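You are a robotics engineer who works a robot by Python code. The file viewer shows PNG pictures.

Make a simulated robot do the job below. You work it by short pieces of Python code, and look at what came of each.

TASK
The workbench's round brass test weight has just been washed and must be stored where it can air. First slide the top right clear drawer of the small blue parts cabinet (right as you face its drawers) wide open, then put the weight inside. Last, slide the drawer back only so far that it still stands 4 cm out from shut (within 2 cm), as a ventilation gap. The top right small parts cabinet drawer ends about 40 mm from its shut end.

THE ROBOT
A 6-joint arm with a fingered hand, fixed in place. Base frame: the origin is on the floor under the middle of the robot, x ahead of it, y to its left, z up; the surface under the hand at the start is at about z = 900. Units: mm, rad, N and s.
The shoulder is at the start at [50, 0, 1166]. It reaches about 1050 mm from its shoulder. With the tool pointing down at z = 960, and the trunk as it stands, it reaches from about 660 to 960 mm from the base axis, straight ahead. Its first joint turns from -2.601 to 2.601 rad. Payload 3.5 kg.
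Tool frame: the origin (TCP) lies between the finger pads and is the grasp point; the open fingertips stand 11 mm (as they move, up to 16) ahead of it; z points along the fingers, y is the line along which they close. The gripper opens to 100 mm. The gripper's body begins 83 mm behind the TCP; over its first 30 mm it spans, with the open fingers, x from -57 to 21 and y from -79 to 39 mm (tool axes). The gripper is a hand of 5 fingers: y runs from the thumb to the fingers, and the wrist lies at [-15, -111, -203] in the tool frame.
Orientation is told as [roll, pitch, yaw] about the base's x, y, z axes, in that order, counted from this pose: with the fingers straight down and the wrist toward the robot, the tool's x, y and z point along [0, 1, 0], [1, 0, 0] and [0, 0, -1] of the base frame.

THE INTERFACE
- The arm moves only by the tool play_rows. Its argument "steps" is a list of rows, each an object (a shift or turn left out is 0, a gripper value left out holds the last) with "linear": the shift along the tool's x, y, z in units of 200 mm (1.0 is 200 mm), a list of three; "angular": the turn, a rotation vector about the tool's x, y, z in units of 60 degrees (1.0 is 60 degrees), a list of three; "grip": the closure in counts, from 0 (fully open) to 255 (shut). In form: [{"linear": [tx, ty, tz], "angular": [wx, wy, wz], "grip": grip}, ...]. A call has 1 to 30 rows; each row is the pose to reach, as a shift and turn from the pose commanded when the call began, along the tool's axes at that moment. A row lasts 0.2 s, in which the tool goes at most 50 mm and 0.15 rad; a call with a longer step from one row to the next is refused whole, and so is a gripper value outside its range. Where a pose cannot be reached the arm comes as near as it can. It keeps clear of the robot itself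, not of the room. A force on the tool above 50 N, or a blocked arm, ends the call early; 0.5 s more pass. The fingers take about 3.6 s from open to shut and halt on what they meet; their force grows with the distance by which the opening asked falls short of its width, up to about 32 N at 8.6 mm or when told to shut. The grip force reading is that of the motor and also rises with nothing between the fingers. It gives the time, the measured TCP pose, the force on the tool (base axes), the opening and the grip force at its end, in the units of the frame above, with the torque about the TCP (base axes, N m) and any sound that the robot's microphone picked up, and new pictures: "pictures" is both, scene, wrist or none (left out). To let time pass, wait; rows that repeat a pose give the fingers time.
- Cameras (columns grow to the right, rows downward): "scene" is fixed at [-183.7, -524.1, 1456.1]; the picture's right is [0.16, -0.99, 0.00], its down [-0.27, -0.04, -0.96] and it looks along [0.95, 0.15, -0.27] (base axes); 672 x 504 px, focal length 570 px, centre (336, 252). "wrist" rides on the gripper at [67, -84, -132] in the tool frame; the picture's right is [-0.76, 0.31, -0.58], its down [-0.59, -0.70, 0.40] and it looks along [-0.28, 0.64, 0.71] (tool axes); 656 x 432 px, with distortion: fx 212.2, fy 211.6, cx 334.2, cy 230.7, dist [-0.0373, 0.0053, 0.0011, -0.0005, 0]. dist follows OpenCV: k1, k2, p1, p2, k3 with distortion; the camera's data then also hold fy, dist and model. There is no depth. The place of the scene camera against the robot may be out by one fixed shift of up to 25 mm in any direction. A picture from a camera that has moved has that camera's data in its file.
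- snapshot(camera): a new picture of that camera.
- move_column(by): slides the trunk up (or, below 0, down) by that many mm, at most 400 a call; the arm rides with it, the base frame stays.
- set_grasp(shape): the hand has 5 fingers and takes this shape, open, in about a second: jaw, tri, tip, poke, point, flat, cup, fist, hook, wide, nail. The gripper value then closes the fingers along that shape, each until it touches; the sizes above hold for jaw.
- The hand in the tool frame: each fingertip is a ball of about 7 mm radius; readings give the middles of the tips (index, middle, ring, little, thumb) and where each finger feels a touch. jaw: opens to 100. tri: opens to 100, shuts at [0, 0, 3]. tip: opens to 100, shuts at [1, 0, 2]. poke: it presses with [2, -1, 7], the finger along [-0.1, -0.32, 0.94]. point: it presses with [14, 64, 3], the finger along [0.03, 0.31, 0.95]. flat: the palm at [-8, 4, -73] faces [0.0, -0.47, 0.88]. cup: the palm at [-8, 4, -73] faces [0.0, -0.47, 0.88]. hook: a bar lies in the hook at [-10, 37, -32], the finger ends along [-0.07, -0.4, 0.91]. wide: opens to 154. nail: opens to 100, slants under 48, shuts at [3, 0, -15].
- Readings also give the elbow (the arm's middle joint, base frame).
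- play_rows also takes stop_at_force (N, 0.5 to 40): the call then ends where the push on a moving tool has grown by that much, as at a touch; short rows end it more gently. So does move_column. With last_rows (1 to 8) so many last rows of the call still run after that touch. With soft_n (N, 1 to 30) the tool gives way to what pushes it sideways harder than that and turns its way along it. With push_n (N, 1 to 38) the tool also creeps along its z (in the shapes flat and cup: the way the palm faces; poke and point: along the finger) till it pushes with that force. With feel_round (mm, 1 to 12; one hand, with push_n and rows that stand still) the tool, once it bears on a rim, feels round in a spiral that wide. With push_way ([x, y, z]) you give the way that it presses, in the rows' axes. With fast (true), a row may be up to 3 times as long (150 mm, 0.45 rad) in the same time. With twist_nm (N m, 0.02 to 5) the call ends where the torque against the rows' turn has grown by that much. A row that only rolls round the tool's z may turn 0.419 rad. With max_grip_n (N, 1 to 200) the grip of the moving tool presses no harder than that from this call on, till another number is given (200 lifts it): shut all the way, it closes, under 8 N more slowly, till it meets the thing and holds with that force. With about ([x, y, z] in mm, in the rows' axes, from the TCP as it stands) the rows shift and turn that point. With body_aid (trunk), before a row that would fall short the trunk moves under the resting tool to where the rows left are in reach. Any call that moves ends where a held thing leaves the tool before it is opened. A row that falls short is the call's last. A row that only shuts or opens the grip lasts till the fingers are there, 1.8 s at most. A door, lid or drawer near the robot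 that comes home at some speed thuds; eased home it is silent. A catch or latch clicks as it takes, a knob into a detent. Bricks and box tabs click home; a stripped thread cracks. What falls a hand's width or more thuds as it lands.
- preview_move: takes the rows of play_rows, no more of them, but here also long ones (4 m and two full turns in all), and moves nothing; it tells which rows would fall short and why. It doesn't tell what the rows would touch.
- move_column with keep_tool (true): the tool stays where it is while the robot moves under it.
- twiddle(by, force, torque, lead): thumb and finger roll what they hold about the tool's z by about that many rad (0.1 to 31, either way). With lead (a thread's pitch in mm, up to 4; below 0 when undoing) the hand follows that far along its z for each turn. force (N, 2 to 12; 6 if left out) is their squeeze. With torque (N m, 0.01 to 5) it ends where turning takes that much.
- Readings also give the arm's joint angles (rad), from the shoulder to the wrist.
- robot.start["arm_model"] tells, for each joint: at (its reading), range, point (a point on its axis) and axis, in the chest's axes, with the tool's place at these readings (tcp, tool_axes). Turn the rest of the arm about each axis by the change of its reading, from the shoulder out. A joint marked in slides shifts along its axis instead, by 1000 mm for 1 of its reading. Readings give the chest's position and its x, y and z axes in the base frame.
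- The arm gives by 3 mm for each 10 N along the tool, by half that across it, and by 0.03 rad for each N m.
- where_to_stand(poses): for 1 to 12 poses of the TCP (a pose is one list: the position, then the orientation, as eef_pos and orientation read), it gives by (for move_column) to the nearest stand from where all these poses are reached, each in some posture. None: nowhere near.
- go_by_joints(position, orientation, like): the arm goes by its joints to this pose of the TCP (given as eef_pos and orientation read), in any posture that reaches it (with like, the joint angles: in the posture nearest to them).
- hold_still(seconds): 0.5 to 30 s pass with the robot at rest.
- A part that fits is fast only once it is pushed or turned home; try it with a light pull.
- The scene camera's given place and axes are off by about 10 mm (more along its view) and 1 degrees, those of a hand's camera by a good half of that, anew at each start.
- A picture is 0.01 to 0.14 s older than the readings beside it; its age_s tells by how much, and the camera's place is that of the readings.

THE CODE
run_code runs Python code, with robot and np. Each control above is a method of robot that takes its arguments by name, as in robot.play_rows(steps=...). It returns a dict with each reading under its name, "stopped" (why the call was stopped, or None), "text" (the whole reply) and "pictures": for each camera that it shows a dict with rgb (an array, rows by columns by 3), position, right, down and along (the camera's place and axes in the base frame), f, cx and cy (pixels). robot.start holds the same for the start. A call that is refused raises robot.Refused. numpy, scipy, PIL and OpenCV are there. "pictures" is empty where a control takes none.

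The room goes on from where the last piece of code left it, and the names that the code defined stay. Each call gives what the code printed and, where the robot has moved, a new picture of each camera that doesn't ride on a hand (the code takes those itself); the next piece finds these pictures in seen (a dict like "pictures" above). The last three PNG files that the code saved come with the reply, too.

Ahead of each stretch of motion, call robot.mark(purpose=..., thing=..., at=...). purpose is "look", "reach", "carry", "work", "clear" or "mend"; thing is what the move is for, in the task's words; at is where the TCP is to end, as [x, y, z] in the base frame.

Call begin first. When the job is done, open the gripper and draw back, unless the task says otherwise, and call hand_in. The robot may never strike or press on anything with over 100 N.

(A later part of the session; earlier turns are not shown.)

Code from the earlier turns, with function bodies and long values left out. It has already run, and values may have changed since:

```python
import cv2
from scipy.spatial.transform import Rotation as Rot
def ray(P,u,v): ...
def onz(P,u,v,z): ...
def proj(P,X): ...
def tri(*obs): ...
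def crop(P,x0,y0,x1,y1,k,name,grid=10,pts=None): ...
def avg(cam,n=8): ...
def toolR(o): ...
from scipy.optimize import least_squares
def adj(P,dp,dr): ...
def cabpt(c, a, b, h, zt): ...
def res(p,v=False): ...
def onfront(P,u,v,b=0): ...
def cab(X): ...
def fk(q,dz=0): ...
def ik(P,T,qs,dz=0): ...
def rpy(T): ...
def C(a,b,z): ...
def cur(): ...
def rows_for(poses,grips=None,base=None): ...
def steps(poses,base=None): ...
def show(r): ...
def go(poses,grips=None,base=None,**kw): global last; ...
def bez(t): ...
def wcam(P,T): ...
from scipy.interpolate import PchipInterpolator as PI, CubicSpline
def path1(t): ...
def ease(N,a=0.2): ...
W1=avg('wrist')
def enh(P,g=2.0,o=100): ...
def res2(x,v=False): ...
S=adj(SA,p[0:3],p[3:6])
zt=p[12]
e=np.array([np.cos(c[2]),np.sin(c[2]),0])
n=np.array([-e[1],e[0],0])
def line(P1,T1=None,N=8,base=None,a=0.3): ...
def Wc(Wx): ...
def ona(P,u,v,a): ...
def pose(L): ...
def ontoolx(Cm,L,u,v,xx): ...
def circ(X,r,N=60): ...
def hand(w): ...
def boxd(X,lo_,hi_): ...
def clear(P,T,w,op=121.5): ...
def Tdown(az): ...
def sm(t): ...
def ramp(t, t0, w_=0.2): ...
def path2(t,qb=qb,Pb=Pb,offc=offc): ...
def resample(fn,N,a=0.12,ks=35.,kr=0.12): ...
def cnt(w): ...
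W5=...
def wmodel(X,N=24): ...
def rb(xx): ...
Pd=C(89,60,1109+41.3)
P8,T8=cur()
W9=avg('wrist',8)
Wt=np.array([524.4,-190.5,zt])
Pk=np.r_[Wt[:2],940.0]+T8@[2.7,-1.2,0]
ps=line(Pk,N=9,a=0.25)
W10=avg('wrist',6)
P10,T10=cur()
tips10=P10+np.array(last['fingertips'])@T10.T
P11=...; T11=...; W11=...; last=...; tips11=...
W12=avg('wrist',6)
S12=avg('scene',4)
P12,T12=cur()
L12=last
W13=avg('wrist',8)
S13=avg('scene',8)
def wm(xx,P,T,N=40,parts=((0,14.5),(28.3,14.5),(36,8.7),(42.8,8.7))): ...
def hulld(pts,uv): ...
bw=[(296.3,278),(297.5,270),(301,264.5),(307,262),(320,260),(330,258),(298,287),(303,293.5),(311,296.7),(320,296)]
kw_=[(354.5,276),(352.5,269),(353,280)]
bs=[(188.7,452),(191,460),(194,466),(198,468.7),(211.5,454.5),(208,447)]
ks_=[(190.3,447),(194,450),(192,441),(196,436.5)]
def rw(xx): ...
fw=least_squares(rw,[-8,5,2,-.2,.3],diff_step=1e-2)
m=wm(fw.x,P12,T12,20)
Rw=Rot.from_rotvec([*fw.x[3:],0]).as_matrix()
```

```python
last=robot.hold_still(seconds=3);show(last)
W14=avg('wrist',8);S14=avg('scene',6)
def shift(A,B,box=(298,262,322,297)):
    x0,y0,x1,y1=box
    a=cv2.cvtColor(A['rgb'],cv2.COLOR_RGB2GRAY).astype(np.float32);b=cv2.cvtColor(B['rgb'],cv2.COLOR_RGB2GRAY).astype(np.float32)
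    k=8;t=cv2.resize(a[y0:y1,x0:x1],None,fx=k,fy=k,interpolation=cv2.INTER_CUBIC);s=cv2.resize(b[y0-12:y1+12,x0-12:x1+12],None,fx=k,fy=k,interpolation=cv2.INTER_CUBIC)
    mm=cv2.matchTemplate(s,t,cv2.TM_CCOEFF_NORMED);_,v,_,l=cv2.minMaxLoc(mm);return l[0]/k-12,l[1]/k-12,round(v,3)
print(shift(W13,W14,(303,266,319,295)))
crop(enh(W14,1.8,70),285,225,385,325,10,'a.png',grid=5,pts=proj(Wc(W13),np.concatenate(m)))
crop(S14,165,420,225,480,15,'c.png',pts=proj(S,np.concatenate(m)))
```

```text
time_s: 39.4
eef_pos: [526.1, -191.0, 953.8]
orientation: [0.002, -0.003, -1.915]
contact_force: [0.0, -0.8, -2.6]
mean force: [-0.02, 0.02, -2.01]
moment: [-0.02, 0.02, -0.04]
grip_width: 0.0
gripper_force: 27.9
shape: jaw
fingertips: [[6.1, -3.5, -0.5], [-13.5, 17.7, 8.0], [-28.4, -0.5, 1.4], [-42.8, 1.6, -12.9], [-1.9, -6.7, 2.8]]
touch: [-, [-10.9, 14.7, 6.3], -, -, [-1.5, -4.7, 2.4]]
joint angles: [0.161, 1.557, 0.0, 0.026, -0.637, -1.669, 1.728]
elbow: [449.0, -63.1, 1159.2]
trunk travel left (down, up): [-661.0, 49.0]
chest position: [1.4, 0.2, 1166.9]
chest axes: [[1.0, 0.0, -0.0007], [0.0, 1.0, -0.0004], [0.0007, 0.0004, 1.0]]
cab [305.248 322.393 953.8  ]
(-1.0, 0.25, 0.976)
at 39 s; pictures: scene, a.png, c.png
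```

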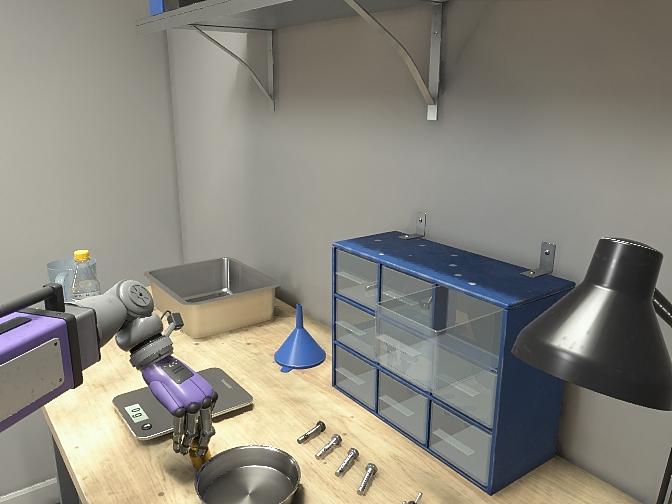

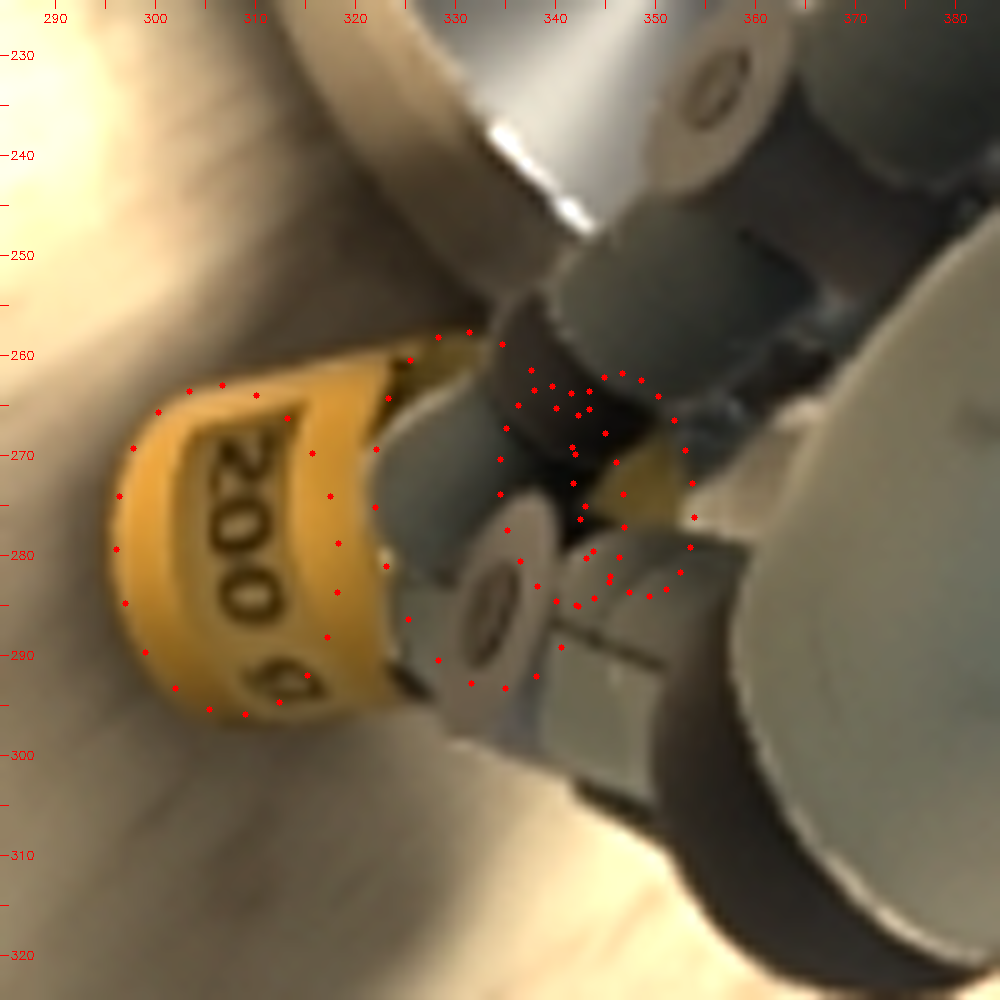

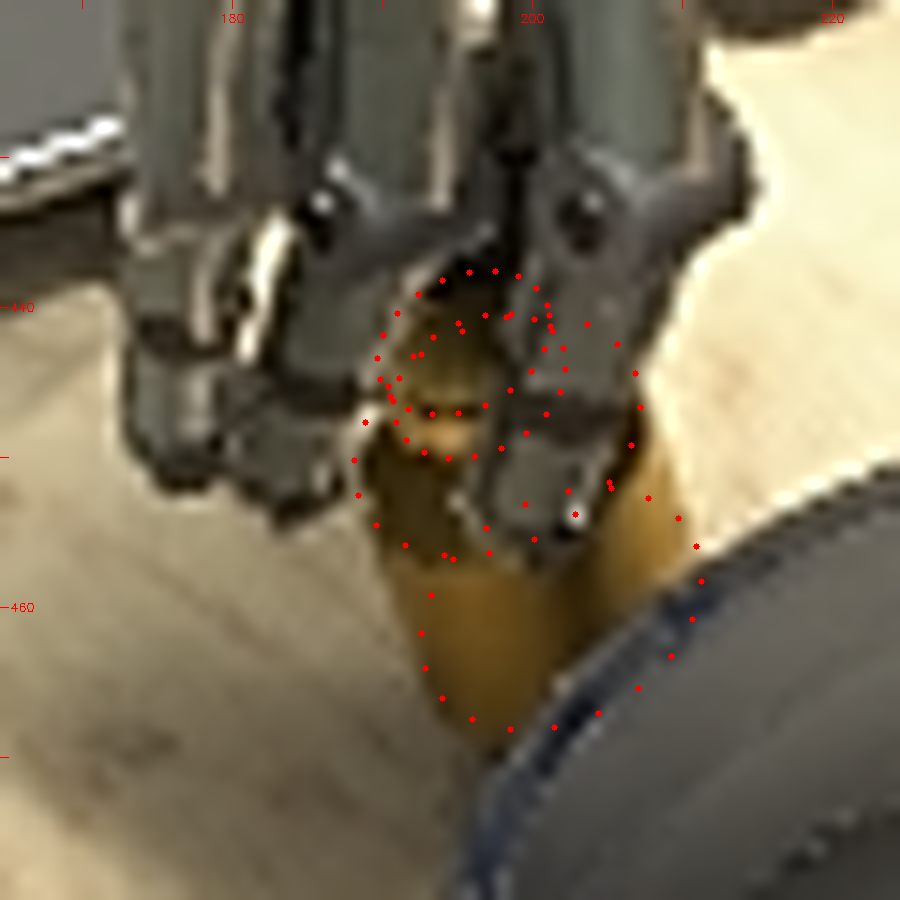

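```python
last=robot.hold_still(seconds=4);show(last)
W15=avg('wrist',8);S15=avg('scene',6)
print(shift(W14,W15,(303,266,319,295)))
crop(enh(W15,1.8,70),285,225,385,325,10,'a.png',grid=5,pts=proj(Wc(W13),np.concatenate(m)))
crop(S15,165,420,225,480,15,'c.png',pts=proj(S,np.concatenate(m)))
```

```text
time_s: 43.4
eef_pos: [526.1, -191.0, 953.8]
orientation: [0.002, -0.003, -1.915]
contact_force: [-0.2, -0.6, -1.1]
mean force: [0.09, 0.02, -1.98]
moment: [0.0, 0.02, 0.0]
grip_width: 0.0
gripper_force: 28.3
shape: jaw
fingertips: [[6.1, -3.5, -0.5], [-10.6, 18.0, 7.6], [-28.4, -0.5, 1.4], [-42.8, 1.6, -12.9], [-3.6, -6.9, 3.5]]
touch: [-, [-9.7, 15.9, 5.8], -, -, [-2.4, -3.7, 3.0]]
joint angles: [0.161, 1.557, 0.0, 0.026, -0.637, -1.669, 1.728]
elbow: [449.0, -63.1, 1159.2]
trunk travel left (down, up): [-661.0, 49.0]
chest position: [1.4, 0.2, 1166.9]
chest axes: [[1.0, 0.0, -0.0007], [0.0, 1.0, -0.0004], [0.0007, 0.0004, 1.0]]
cab [305.248 322.393 953.8  ]
(-0.625, 0.75, 0.97)
at 43 s; pictures: scene, a.png, c.png
```

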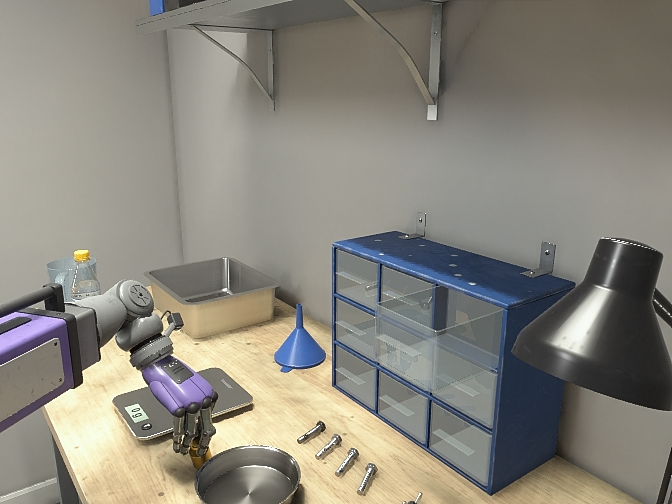

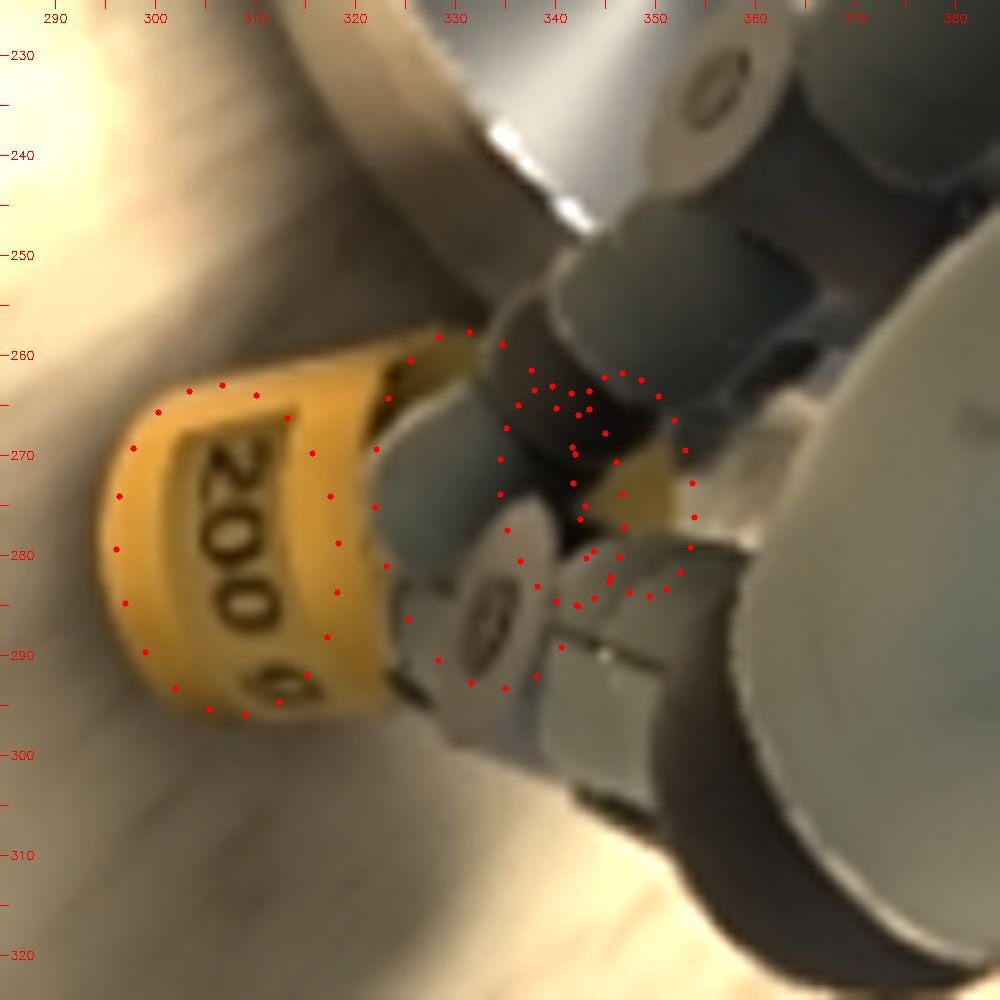

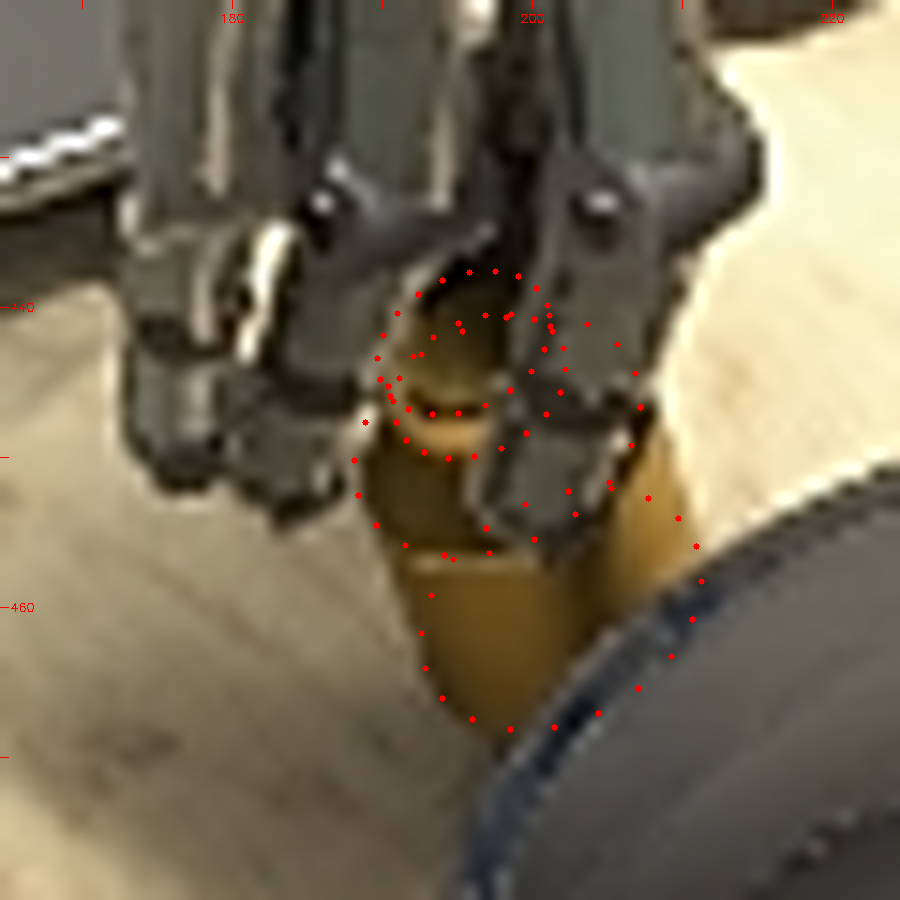

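```python
P15,T15=cur()
def hand_now(open_=0):
    # outline with the present finger places; open_ adds that much opening
    return hand(22+open_)
best=[]
for az in (-55,-60,-65,-70):
    best.append(max((min(min(v for k,v in clear(C(a,b,zz),Tdown(az),26).items() if k in('cab','L','R','F')) for zz in (1149,1160,1170)),az,a,b) for a in range(75,99,2) for b in range(51,71,2)))
print(best)
Td=Tdown(-60);Ph=C(89,59,1262)
def path3(t):
    c1=P15+[0,0,190];c2=C(200,190,1290)
    c1=P15+[4,-2,200];c2=C(215,205,1275)
    P=(1-t)**3*P15+3*t*(1-t)**2*c1+3*t*t*(1-t)*c2+t**3*Ph
    s=np.linalg.norm((P-P15)[:2])/np.linalg.norm((Ph-P15)[:2])
    return P,T15@Rot.from_rotvec(Rot.from_matrix(T15.T@Td).as_rotvec()*s).as_matrix()
q=np.array(last['joint angles'])
for t in np.linspace(0,1,16):
    P,T=path3(t);q=ik(P,T,q);wb=cab(P+T@[5,3,30])
    print(round(t,2),cab(P).round(),q,min(clear(P,T,22).values()),round(boxd(wb[None],[8,0,1106],[128,139,1191])[0]-22))
ps3=resample(path3,30,0.3);print(steps(ps3)[:,0].round())
print(robot.preview_move(steps=rows_for(ps3))['text'])
# shelf bracket and lamp
print('bracket foot',cab(tri((S,432,120),(Wc(W1),214,145))[0]))
print('lamp',cab(tri((S,600,365),(Wc(W5),522,20))[0]))
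```

```text
[(8.3, -55, 95, 59), (9.5, -60, 91, 59), (10.7, -65, 85, 59), (9.4, -70, 83, 61)]
0.0 [305. 322. 954.] [ 0.16   1.552  0.     0.026 -0.64  -1.665  1.731] 10.7 288
0.07 [304. 320. 993.] [ 0.164  1.629  0.     0.028 -0.646 -1.72   1.676] 40.9 265
0.13 [ 301.  315. 1029.] [ 0.175  1.7    0.     0.032 -0.655 -1.762  1.611] 75.7 243
0.2 [ 295.  307. 1064.] [ 0.193  1.766  0.     0.038 -0.663 -1.788  1.536] 109.5 222
0.27 [ 288.  297. 1096.] [ 0.217  1.826  0.     0.046 -0.669 -1.801  1.454] 141.7 202
0.33 [ 278.  285. 1125.] [ 0.247  1.879  0.     0.055 -0.669 -1.801  1.365] 171.7 183
0.4 [ 266.  270. 1152.] [ 0.284  1.925  0.     0.065 -0.662 -1.788  1.271] 154.0 164
0.47 [ 252.  253. 1177.] [ 0.326  1.964  0.     0.077 -0.646 -1.764  1.173] 132.4 143
0.53 [ 237.  234. 1198.] [ 0.374  1.996  0.     0.089 -0.62  -1.73   1.072] 112.5 120
0.6 [ 220.  214. 1217.] [ 0.426  2.021  0.     0.103 -0.584 -1.689  0.967] 95.9 94
0.67 [ 201.  191. 1232.] [ 0.482  2.038  0.     0.117 -0.536 -1.642  0.858] 80.4 67
0.73 [ 181.  167. 1245.] [ 0.542  2.048  0.     0.133 -0.478 -1.591  0.745] 62.6 43
0.8 [ 160.  142. 1254.] [ 0.603  2.051  0.     0.15  -0.41  -1.538  0.628] 53.9 26
0.87 [ 137.  115. 1260.] [ 0.664  2.046  0.     0.169 -0.334 -1.486  0.505] 58.0 19
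0.93 [ 114.   88. 1263.] [ 0.725  2.035  0.     0.19  -0.25  -1.436  0.376] 60.9 20
1.0 [  89.   59. 1262.] [ 0.784  2.017  0.     0.213 -0.16  -1.39   0.241] 62.4 19
[ 5.  7. 10. 13. 16. 19. 21. 24. 25. 24. 24. 24. 23. 23. 22. 22. 22. 21. 21. 21. 21. 21. 20. 17. 15. 13. 10.  8.  6.  4.]
every row is in reach
fingertips at the last pose, as now bent (base frame): [[564.0, -524.0, 1264.0], [560.0, -551.0, 1255.0], [536.0, -543.0, 1262.0], [524.0, -553.0, 1276.0], [554.0, -525.0, 1260.0]]
bracket foot [ 314.228 -163.533 1418.922]
lamp [-209.559  154.362 1239.095]
at 43 s; pictures: scene
```

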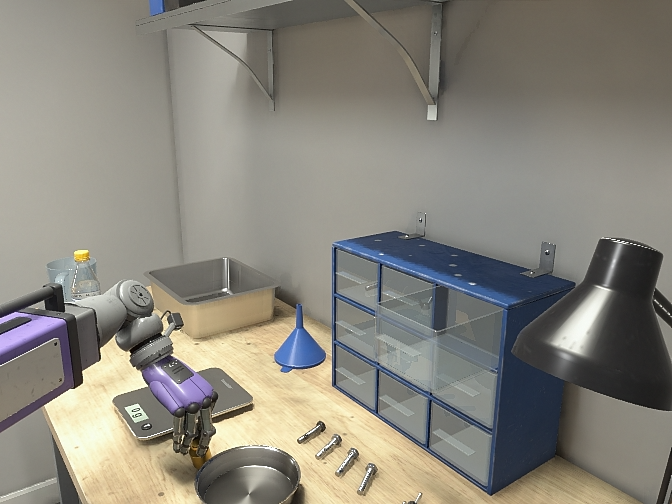

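```python
Td=Tdown(-63);Ph=C(86,59,1258);Pd=C(86,59,1152)
ps3=resample(path3,28,0.3)
robot.mark(purpose='carry',thing='round brass test weight',at=[float(v) for v in Pd])
r=go(ps3)
W16=avg('wrist',4);S16=avg('scene',4);L16=last;P16,T16=cur()
print(shift(W15,W16,(303,266,319,295)))
def seg(A,B,N=8): return [A+(B-A)*s for s in np.linspace(0,1,N)]
dr=np.array(seg(C(126,0,1190.5),C(126,123,1190.5))+seg(C(10,0,1190.5),C(10,123,1190.5))+seg(C(10,123,1190.5),C(126,123,1190.5))+seg(C(0,0,1200),C(200,0,1200)))
crop(enh(W16,1.5,90),150,170,450,432,4,'a.png',pts=proj(Wc(W16),dr))
crop(S16,340,170,530,410,5,'c.png',pts=proj(S,dr))
```

```text
time_s: 49.9
eef_pos: [558.4, -531.6, 1259.8]
orientation: [0.001, 0.001, -1.105]
contact_force: [0.1, 0.2, -1.5]
moment: [0.04, -0.02, -0.02]
grip_width: 0.0
gripper_force: 28.2
shape: jaw
fingertips: [[5.4, -2.5, -2.3], [-10.6, 18.0, 7.6], [-28.4, -0.5, 1.4], [-42.8, 1.6, -12.9], [-3.6, -6.9, 3.5]]
touch: [-, [-9.7, 16.3, 5.9], -, -, [-2.1, -4.2, 3.3]]
joint angles: [0.778, 2.016, 0.0, 0.211, -0.197, -1.398, 0.298]
elbow: [427.0, -373.7, 1419.0]
joints allow a turn about the tool's z of: [1.222, -1.222]
trunk travel left (down, up): [-661.0, 49.0]
chest position: [1.0, -1.1, 1165.8]
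chest axes: [[1.0, 0.0, -0.0006], [0.0, 1.0, 0.0005], [0.0006, -0.0005, 1.0]]
cab [  86.435   59.386 1259.8  ]
(-0.25, 0.625, 0.191)
at 50 s; pictures: scene, a.png, c.png
```

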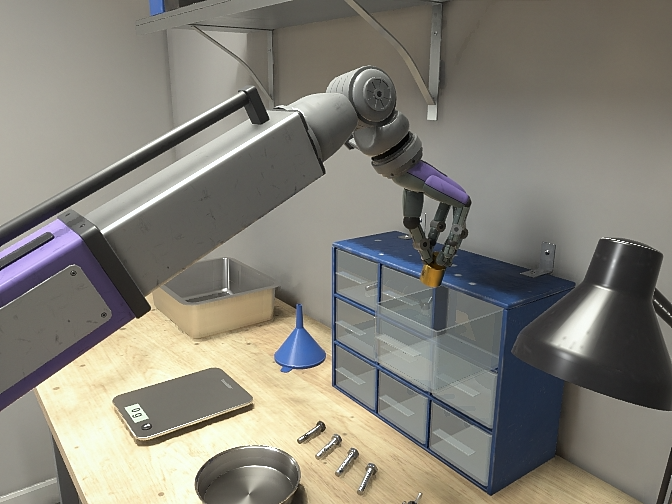

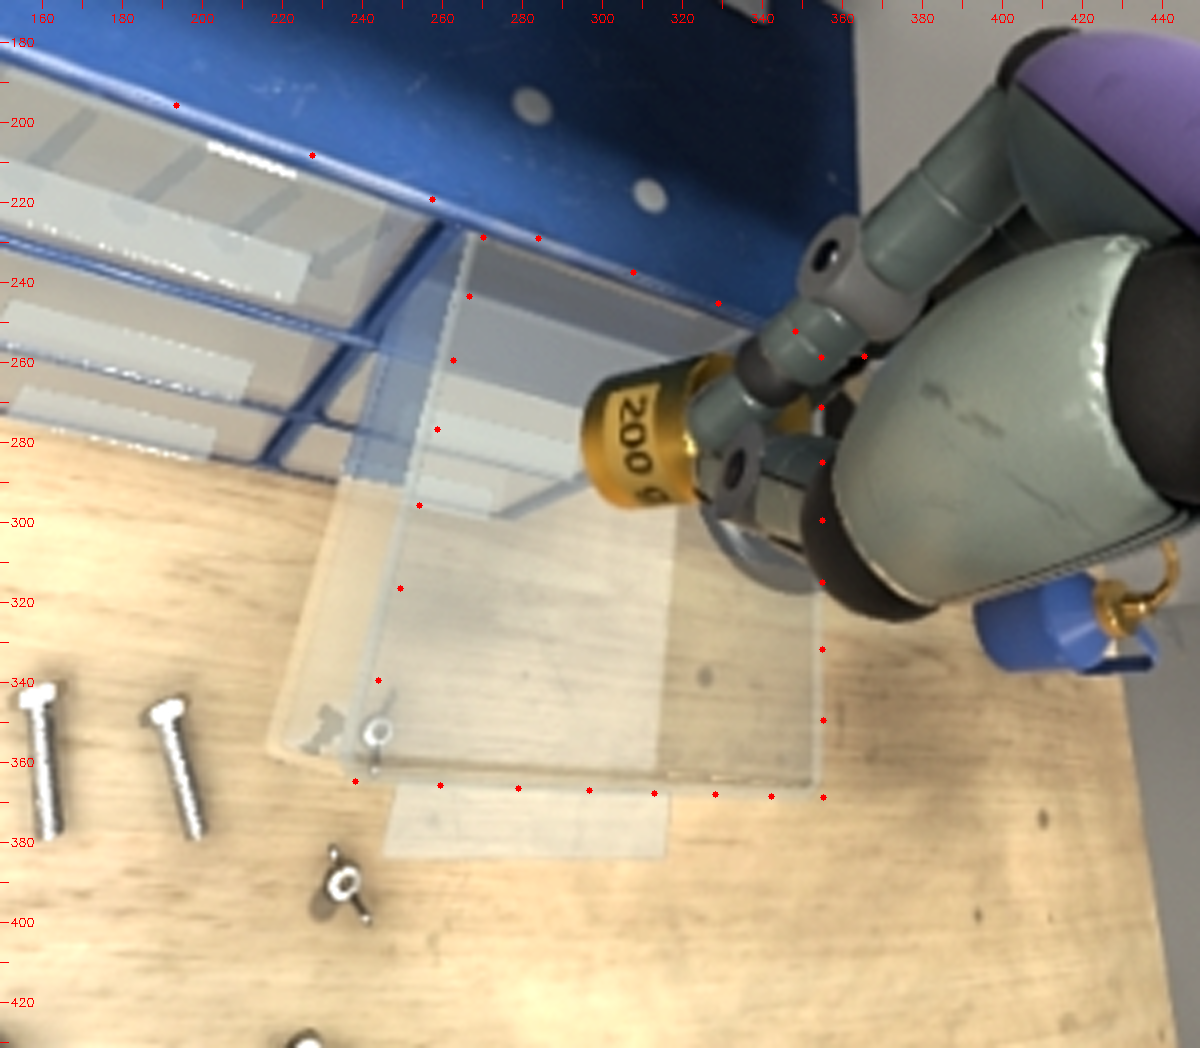

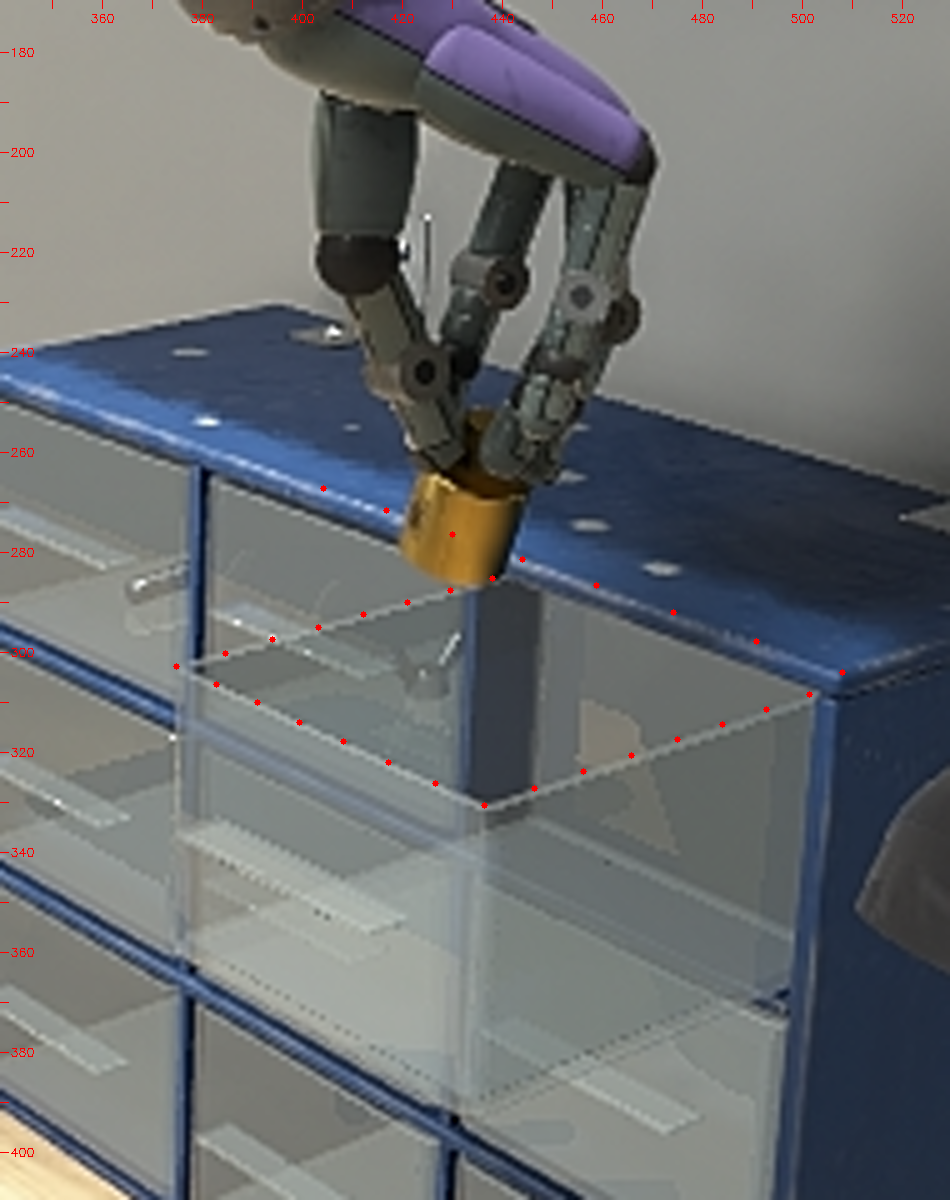

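```python
bw=[(294.5,278),(296,269.5),(301,264),(310,261.5),(320,259.3),(329,257.3),(296,287),(301,293.8),(309,296.5),(320,295.5)]
kw_=[(352,275)]
bs=[(422.3,265.5),(420.7,271),(419.3,277.5),(422,282),(428,285.3),(435,286.7),(440,285),(442.5,277),(444.5,269)]
def rw(xx):
    m=wm(xx,P16,T16);Wa=Wc(W16)
    return np.r_[hulld(proj(Wa,np.r_[m[0],m[1]]),bw),hulld(proj(Wa,np.r_[m[2],m[3]]),kw_),hulld(proj(S,np.r_[m[0],m[1]]),bs)]
fw=least_squares(rw,fw.x,diff_step=1e-2);print(fw.x,np.degrees(np.linalg.norm(fw.x[3:])),fw.fun.round(1))
Rw=Rot.from_rotvec([*fw.x[3:],0]).as_matrix()
for fr in (0.6,0.8,1.0):
  for az in (-55,-63,-70):
    T=Tdown(az)@Rot.from_rotvec(-fr*np.r_[fw.x[3:],0]).as_matrix()
    low=-wm(fw.x,np.zeros(3),T)[0][:,2].min();z0=1109+low
    print(fr,az,round(z0,1),max((min(min(v for k,v in clear(C(a,b,z0+dz),T,28).items() if k in('cab','L','R','F')) for dz in (0,10,20)),a,b) for a in range(63,95,2) for b in range(49,71,2)))
m=wm(fw.x,P16,T16,20)
crop(enh(W16,1.5,90),285,245,365,305,12,'a.png',grid=5,pts=proj(Wc(W16),np.concatenate(m)))
H=hand(5);crop(S16,395,185,480,295,9,'c.png',pts=proj(S,np.r_[np.concatenate(m[:2]),P16+H[:77,:3]@T16.T]))
```

```text
[-4.711  6.4    6.586  0.088  0.309] 18.408954107216847 [ 0.1 -0.3 -0.5 -0.6 -0.2 -0.3 -0.1  0.1 -0.5 -1.  -0.5 -0.7 -0.6 -0.   0.2  0.1 -0.4 -1.  -0.5  0.1]
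0.6 -55 1151.8 (7.4, 87, 59)
0.6 -63 1151.8 (10.1, 79, 59)
0.6 -70 1151.8 (9.9, 75, 61)
0.8 -55 1150.6 (6.7, 85, 57)
0.8 -63 1150.6 (9.2, 75, 59)
0.8 -70 1150.6 (7.9, 73, 63)
1.0 -55 1149.3 (6.7, 79, 57)
1.0 -63 1149.3 (8.5, 71, 59)
1.0 -70 1149.3 (7.2, 69, 63)
at 50 s; pictures: a.png, c.png
```

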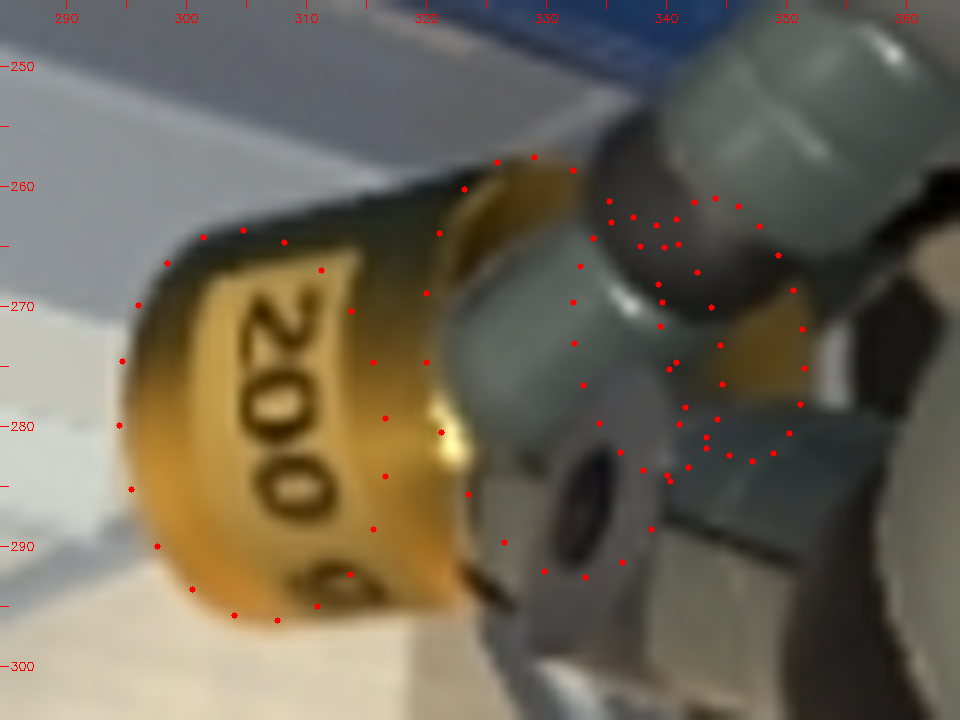

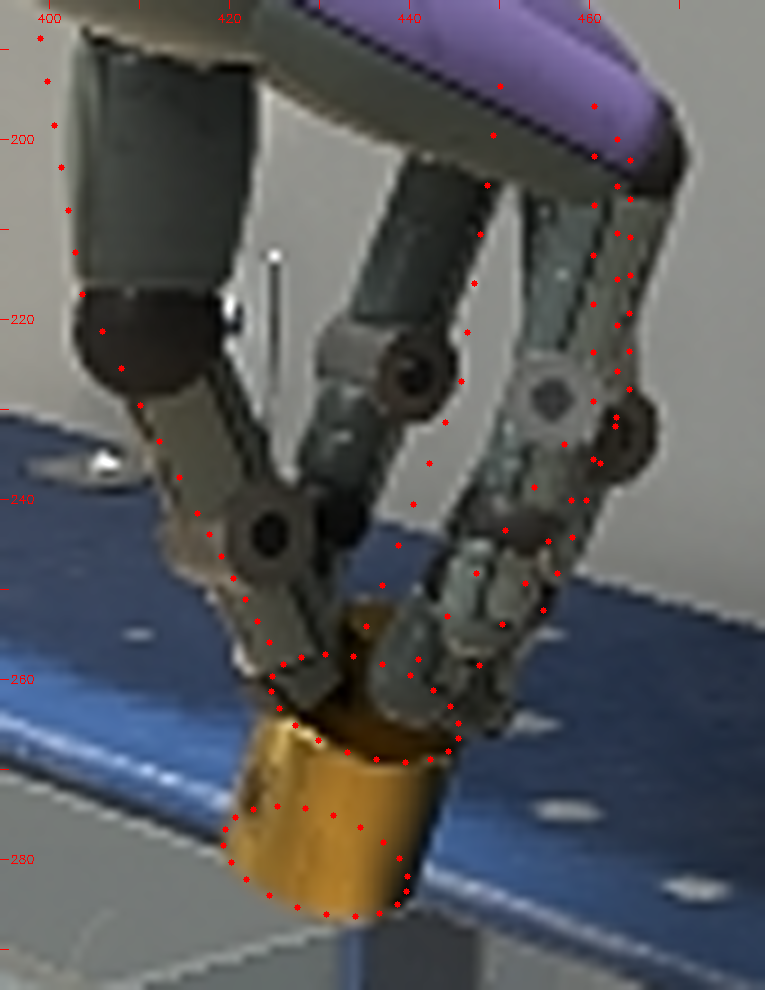

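```python
Tl=Tdown(-63)@Rot.from_rotvec(-0.8*np.r_[fw.x[3:],0]).as_matrix();Pl=C(77,61,1145.5)
rv=Rot.from_matrix(T16.T@Tl).as_rotvec()
ps=[]
for z in list(np.linspace(P16[2],1158,21)[1:])+[1155,1152.5,1150,1147.5,1145.5]:
    s=sm((P16[2]-z)/65);P=P16+(Pl-P16)*s;P[2]=z;ps.append((P,T16@Rot.from_rotvec(rv*s).as_matrix()))
print(min(min(clear(P,T,22).values()) for P,T in ps),steps(ps).max(0))
robot.mark(purpose='carry',thing='round brass test weight',at=[float(v) for v in C(77,61,1150)])
r=go(ps,stop_at_force=2.5)
W17=avg('wrist',4);S17=avg('scene',4);L17=last;P17,T17=cur()
crop(enh(W17,1.5,90),150,130,450,432,3,'a.png',pts=proj(Wc(W17),dr))
crop(S17,350,240,520,410,6,'c.png')
```

```text
6.4 [5.212 0.03 ]
time_s: 55.7
eef_pos: [551.5, -537.0, 1146.8]
orientation: [-0.247, -0.066, -1.087]
contact_force: [-0.3, 0.4, -1.4]
moment: [0.03, -0.02, 0.0]
grip_width: 0.0
gripper_force: 27.7
shape: jaw
fingertips: [[5.4, -2.5, -2.3], [-13.4, 16.6, 7.9], [-28.4, -0.5, 1.4], [-42.8, 1.6, -12.9], [-3.6, -6.9, 3.5]]
touch: [-, [-11.3, 15.5, 5.8], -, -, [-2.1, -4.8, 3.0]]
joint angles: [0.714, 1.841, 0.0, 0.169, -0.459, -1.244, 0.311]
elbow: [447.7, -345.6, 1313.3]
joints allow a turn about the tool's z of: [1.571, -1.222]
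trunk travel left (down, up): [-661.0, 49.0]
chest position: [1.1, -1.1, 1165.8]
chest axes: [[1.0, 0.0, -0.0006], [0.0, 1.0, 0.0005], [0.0006, -0.0005, 1.0]]
stopped in row 25: the force on the tool changed by as much as was asked; the commanded pose now lies on the row's line, as far along as the tool got
cab [  77.74    60.474 1146.8  ]
at 56 s; pictures: scene, a.png, c.png
```

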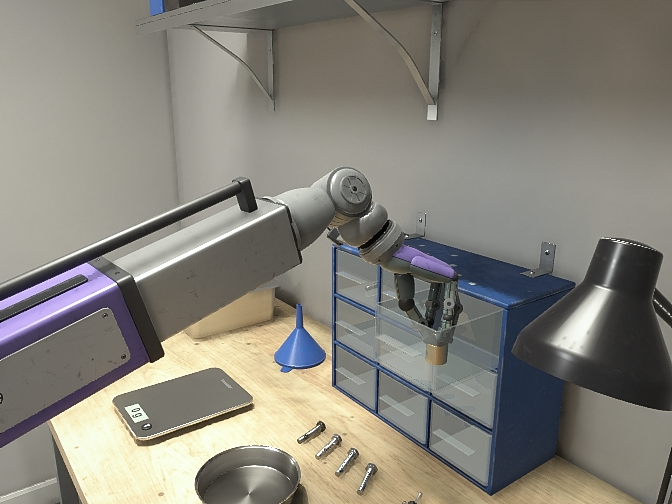

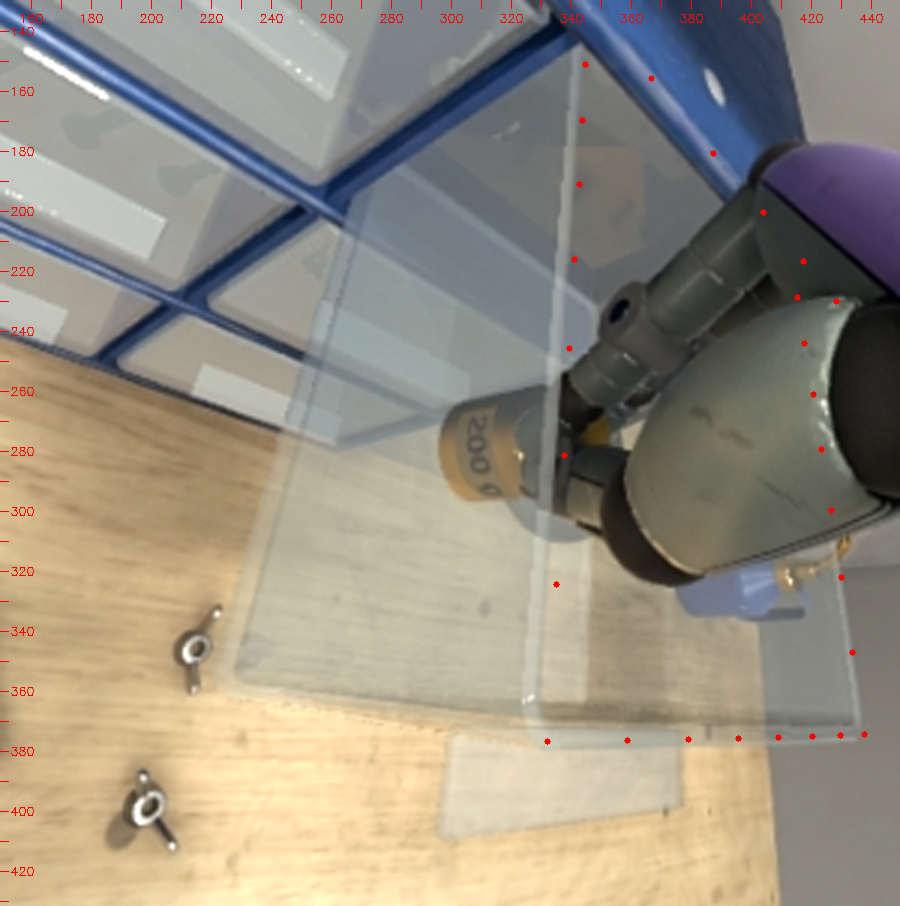

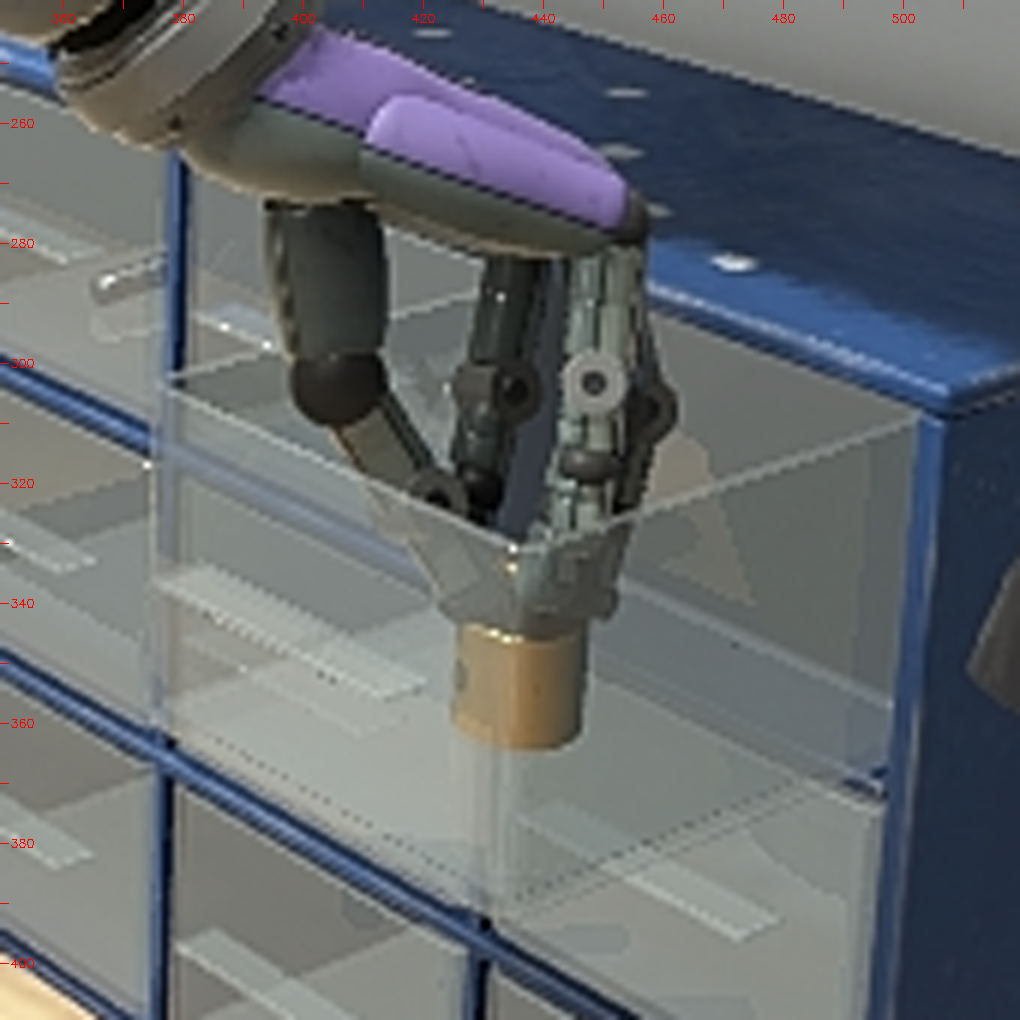

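```python
robot.mark(purpose='clear',thing='round brass test weight',at=[float(v) for v in C(77,62,1215)])
last=robot.play_rows(steps=[{'grip':int(cnt(34))}]);show(last)
W18=avg('wrist',4);S18=avg('scene',4);L18=last;P18,T18=cur()
crop(enh(W18,1.5,90),280,225,390,325,8,'a.png')
crop(S18,350,240,520,410,6,'c.png')
Tq=Rot.from_rotvec(e*np.radians(12)).as_matrix()@Tdown(-48)
if Tq[:,2]@n>0: Tq=Rot.from_rotvec(-e*np.radians(12)).as_matrix()@Tdown(-48)
zq=1172
for b in range(150,176,3): print(b,clear(C(76,b,zq),Tq,33),ik(C(76,b,zq),Tq,last['joint angles'])[3].round(3))
```

```text
time_s: 57.5
eef_pos: [551.0, -536.6, 1147.0]
orientation: [-0.25, -0.068, -1.089]
contact_force: [0.1, -0.2, 0.1]
mean force: [0.12, -0.06, -0.37]
moment: [0.02, 0.01, 0.02]
grip_width: 35.1
gripper_force: 0.1
shape: jaw
fingertips: [[5.4, 24.6, 4.9], [-10.2, 24.8, 3.7], [-28.8, 24.7, 0.4], [-43.0, 26.0, -11.0], [0.5, -24.0, 2.9]]
joint angles: [0.714, 1.841, 0.0, 0.169, -0.461, -1.244, 0.311]
elbow: [447.7, -345.6, 1313.3]
joints allow a turn about the tool's z of: [1.571, -1.222]
trunk travel left (down, up): [-661.0, 49.0]
chest position: [0.9, -1.0, 1165.8]
chest axes: [[1.0, 0.0, -0.0005], [0.0, 1.0, 0.0004], [0.0005, -0.0004, 1.0]]
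cab [  77.672   61.111 1147.   ]
150 {'cab': 104.0, 'tabs': 123.9, 'L': 35.4, 'R': 13.1, 'F': -9.4, 'tab': 12.0, 'table': 254.3, 'bowl': 233.0} 0.047
153 {'cab': 106.9, 'tabs': 126.4, 'L': 35.5, 'R': 14.3, 'F': -6.4, 'tab': 12.0, 'table': 254.3, 'bowl': 232.2} 0.044
156 {'cab': 109.9, 'tabs': 128.9, 'L': 35.9, 'R': 15.7, 'F': -5.1, 'tab': 12.0, 'table': 254.3, 'bowl': 231.4} 0.041
159 {'cab': 112.9, 'tabs': 131.4, 'L': 36.4, 'R': 17.4, 'F': -2.6, 'tab': 12.0, 'table': 254.3, 'bowl': 230.7} 0.039
162 {'cab': 115.9, 'tabs': 134.0, 'L': 37.2, 'R': 19.4, 'F': 0.3, 'tab': 12.0, 'table': 254.3, 'bowl': 229.9} 0.036
165 {'cab': 118.9, 'tabs': 136.6, 'L': 38.1, 'R': 21.5, 'F': 3.2, 'tab': 12.2, 'table': 254.3, 'bowl': 229.2} 0.033
168 {'cab': 121.9, 'tabs': 139.2, 'L': 39.2, 'R': 23.8, 'F': 6.2, 'tab': 12.9, 'table': 254.3, 'bowl': 228.5} 0.03
171 {'cab': 124.8, 'tabs': 141.8, 'L': 40.4, 'R': 26.2, 'F': 8.9, 'tab': 14.0, 'table': 254.3, 'bowl': 227.8} 0.027
174 {'cab': 127.8, 'tabs': 144.4, 'L': 41.8, 'R': 28.7, 'F': 11.5, 'tab': 15.4, 'table': 254.3, 'bowl': 227.2} 0.025
at 58 s; pictures: scene, a.png, c.png
```

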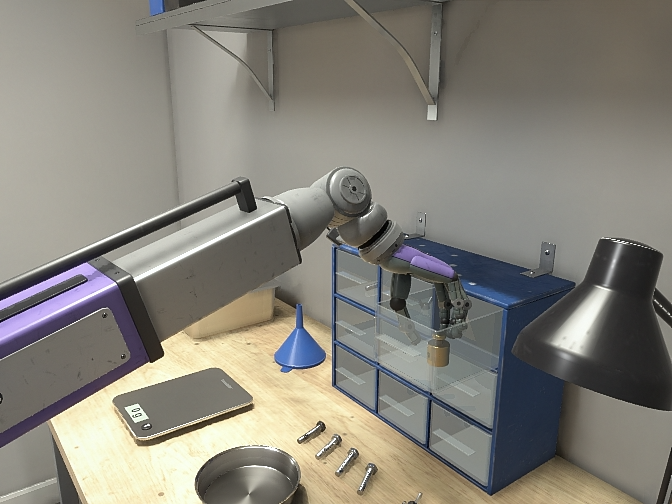

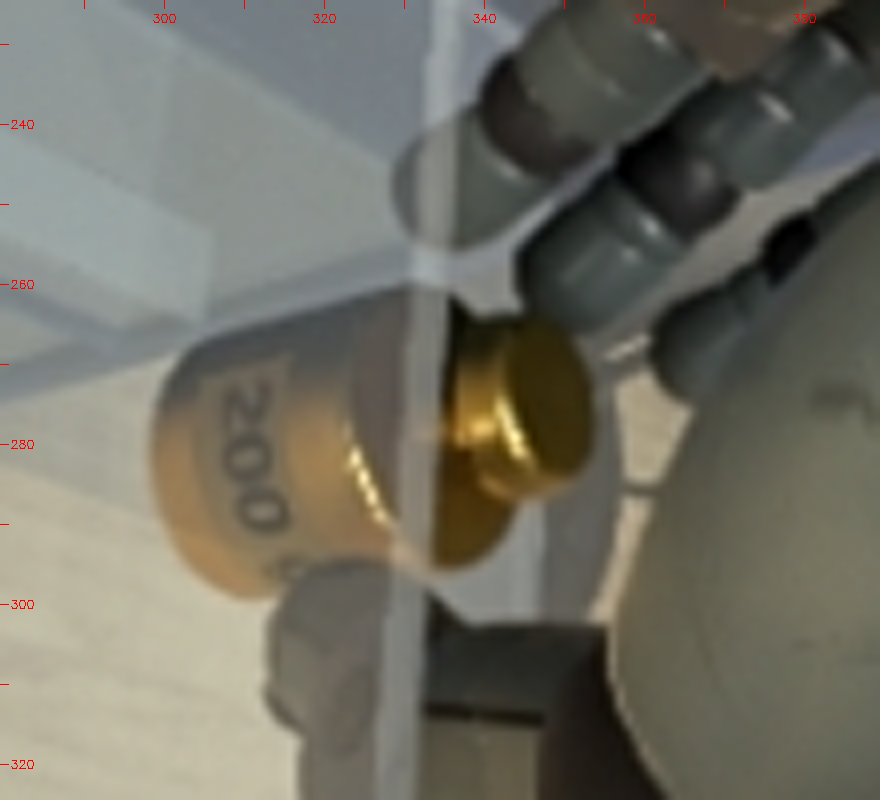

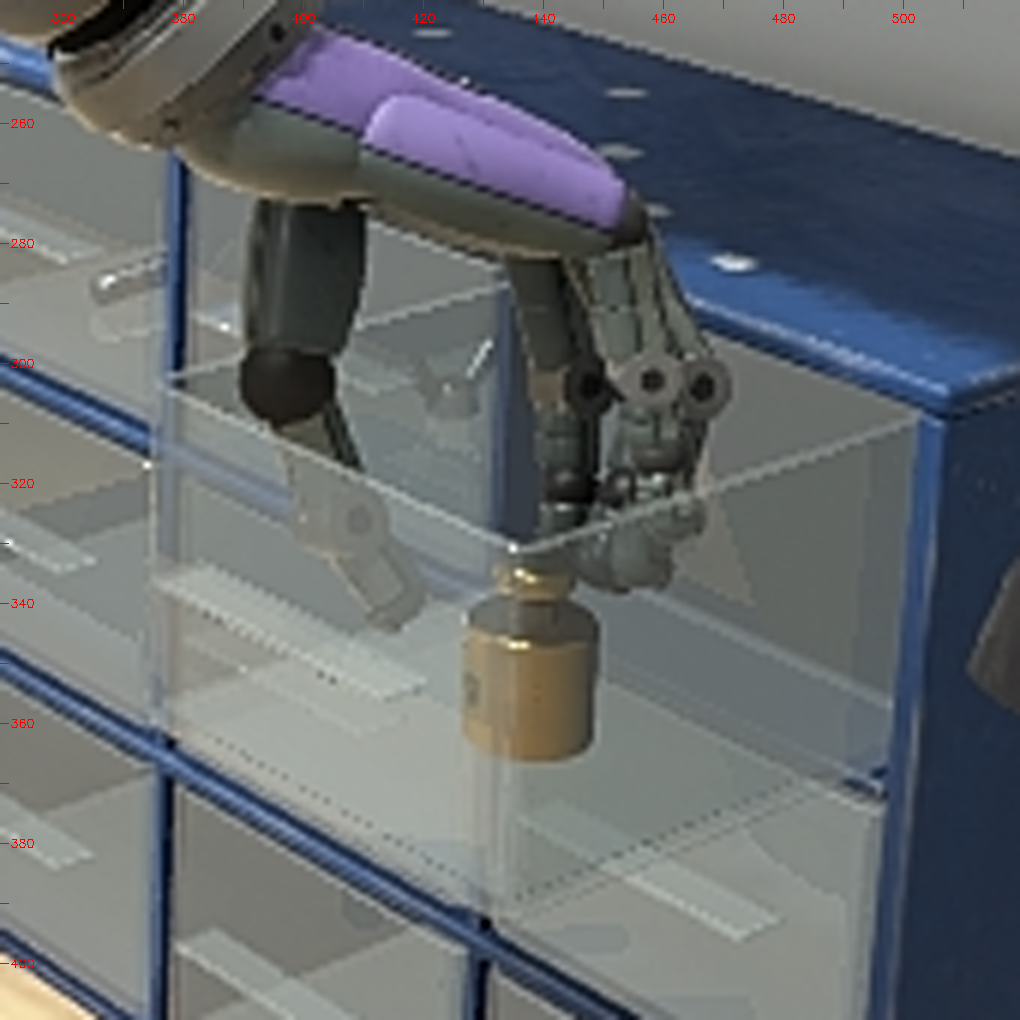

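```python
c0=cab(P18)
wp=np.array([c0,[77.7,61,1175],[77.5,66,1204],[77,90,1224],[76.5,130,1224],[76,163,1208],[76,175,1186],[76,173,1172]])
u=np.r_[0,np.cumsum(np.linalg.norm(np.diff(wp,axis=0),axis=1))];u/=u[-1];sp=PI(u,wp)
rv=Rot.from_matrix(T18.T@Tq).as_rotvec()
def path4(t): return C(*sp(t)),T18@Rot.from_rotvec(rv*sm((t-0.22)/0.65)).as_matrix()
ps4=resample(path4,16,0.2)
cl=[min(clear(*path4(t),35).values()) for t in np.linspace(0,1,41)];print(cl,steps(ps4).max(0))
pv=robot.preview_move(steps=rows_for(ps4))['text'];print(pv)
if min(cl)>4 and 'every row is in reach' in pv:
    robot.mark(purpose='reach',thing='top right clear drawer',at=[float(v) for v in C(76,173,1172)])
    r=go(ps4)
    W19=avg('wrist',4);S19=avg('scene',4);L19=last
    crop(enh(W19,1.5,90),150,100,450,400,3,'a.png',pts=proj(Wc(W19),dr))
    crop(S19,320,240,520,410,5,'c.png',pts=proj(S,dr))
```

```text
[5.7, 7.2, 8.6, 10.0, 10.5, 12.2, 14.2, 15.3, 16.6, 18.6, 20.3, 21.7, 22.5, 22.5, 21.8, 21.5, 21.3, 20.8, 19.8, 19.4, 19.3, 20.1, 21.9, 24.4, 27.5, 29.1, 27.3, 25.2, 23.0, 20.7, 18.5, 17.1, 16.3, 15.9, 16.0, 16.8, 17.6, 17.0, 15.4, 12.9, 10.1] [18.976  0.052]
every row is in reach
fingertips at the last pose, as now bent (base frame): [[490.0, -474.0, 1172.0], [479.0, -486.0, 1172.0], [465.0, -497.0, 1175.0], [453.0, -506.0, 1187.0], [454.0, -442.0, 1163.0]]
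time_s: 61.3
eef_pos: [469.2, -459.7, 1171.5]
orientation: [0.018, -0.208, -0.836]
contact_force: [0.6, 0.1, -0.2]
moment: [0.02, 0.0, 0.0]
grip_width: 35.0
gripper_force: 0.1
shape: jaw
fingertips: [[5.4, 24.6, 4.9], [-10.2, 24.8, 3.7], [-28.8, 24.7, 0.4], [-43.0, 26.0, -11.0], [0.5, -24.0, 2.9]]
joint angles: [0.867, 1.939, 0.0, 0.024, 0.04, -1.086, -0.03]
elbow: [293.8, -287.5, 1311.1]
joints allow a turn about the tool's z of: [1.92, -1.047]
trunk travel left (down, up): [-661.0, 49.0]
chest position: [0.5, -0.8, 1165.8]
chest axes: [[1.0, 0.0, -0.0002], [0.0, 1.0, 0.0003], [0.0002, -0.0003, 1.0]]
cab [  74.553  173.339 1171.5  ]
at 61 s; pictures: scene, a.png, c.png
```

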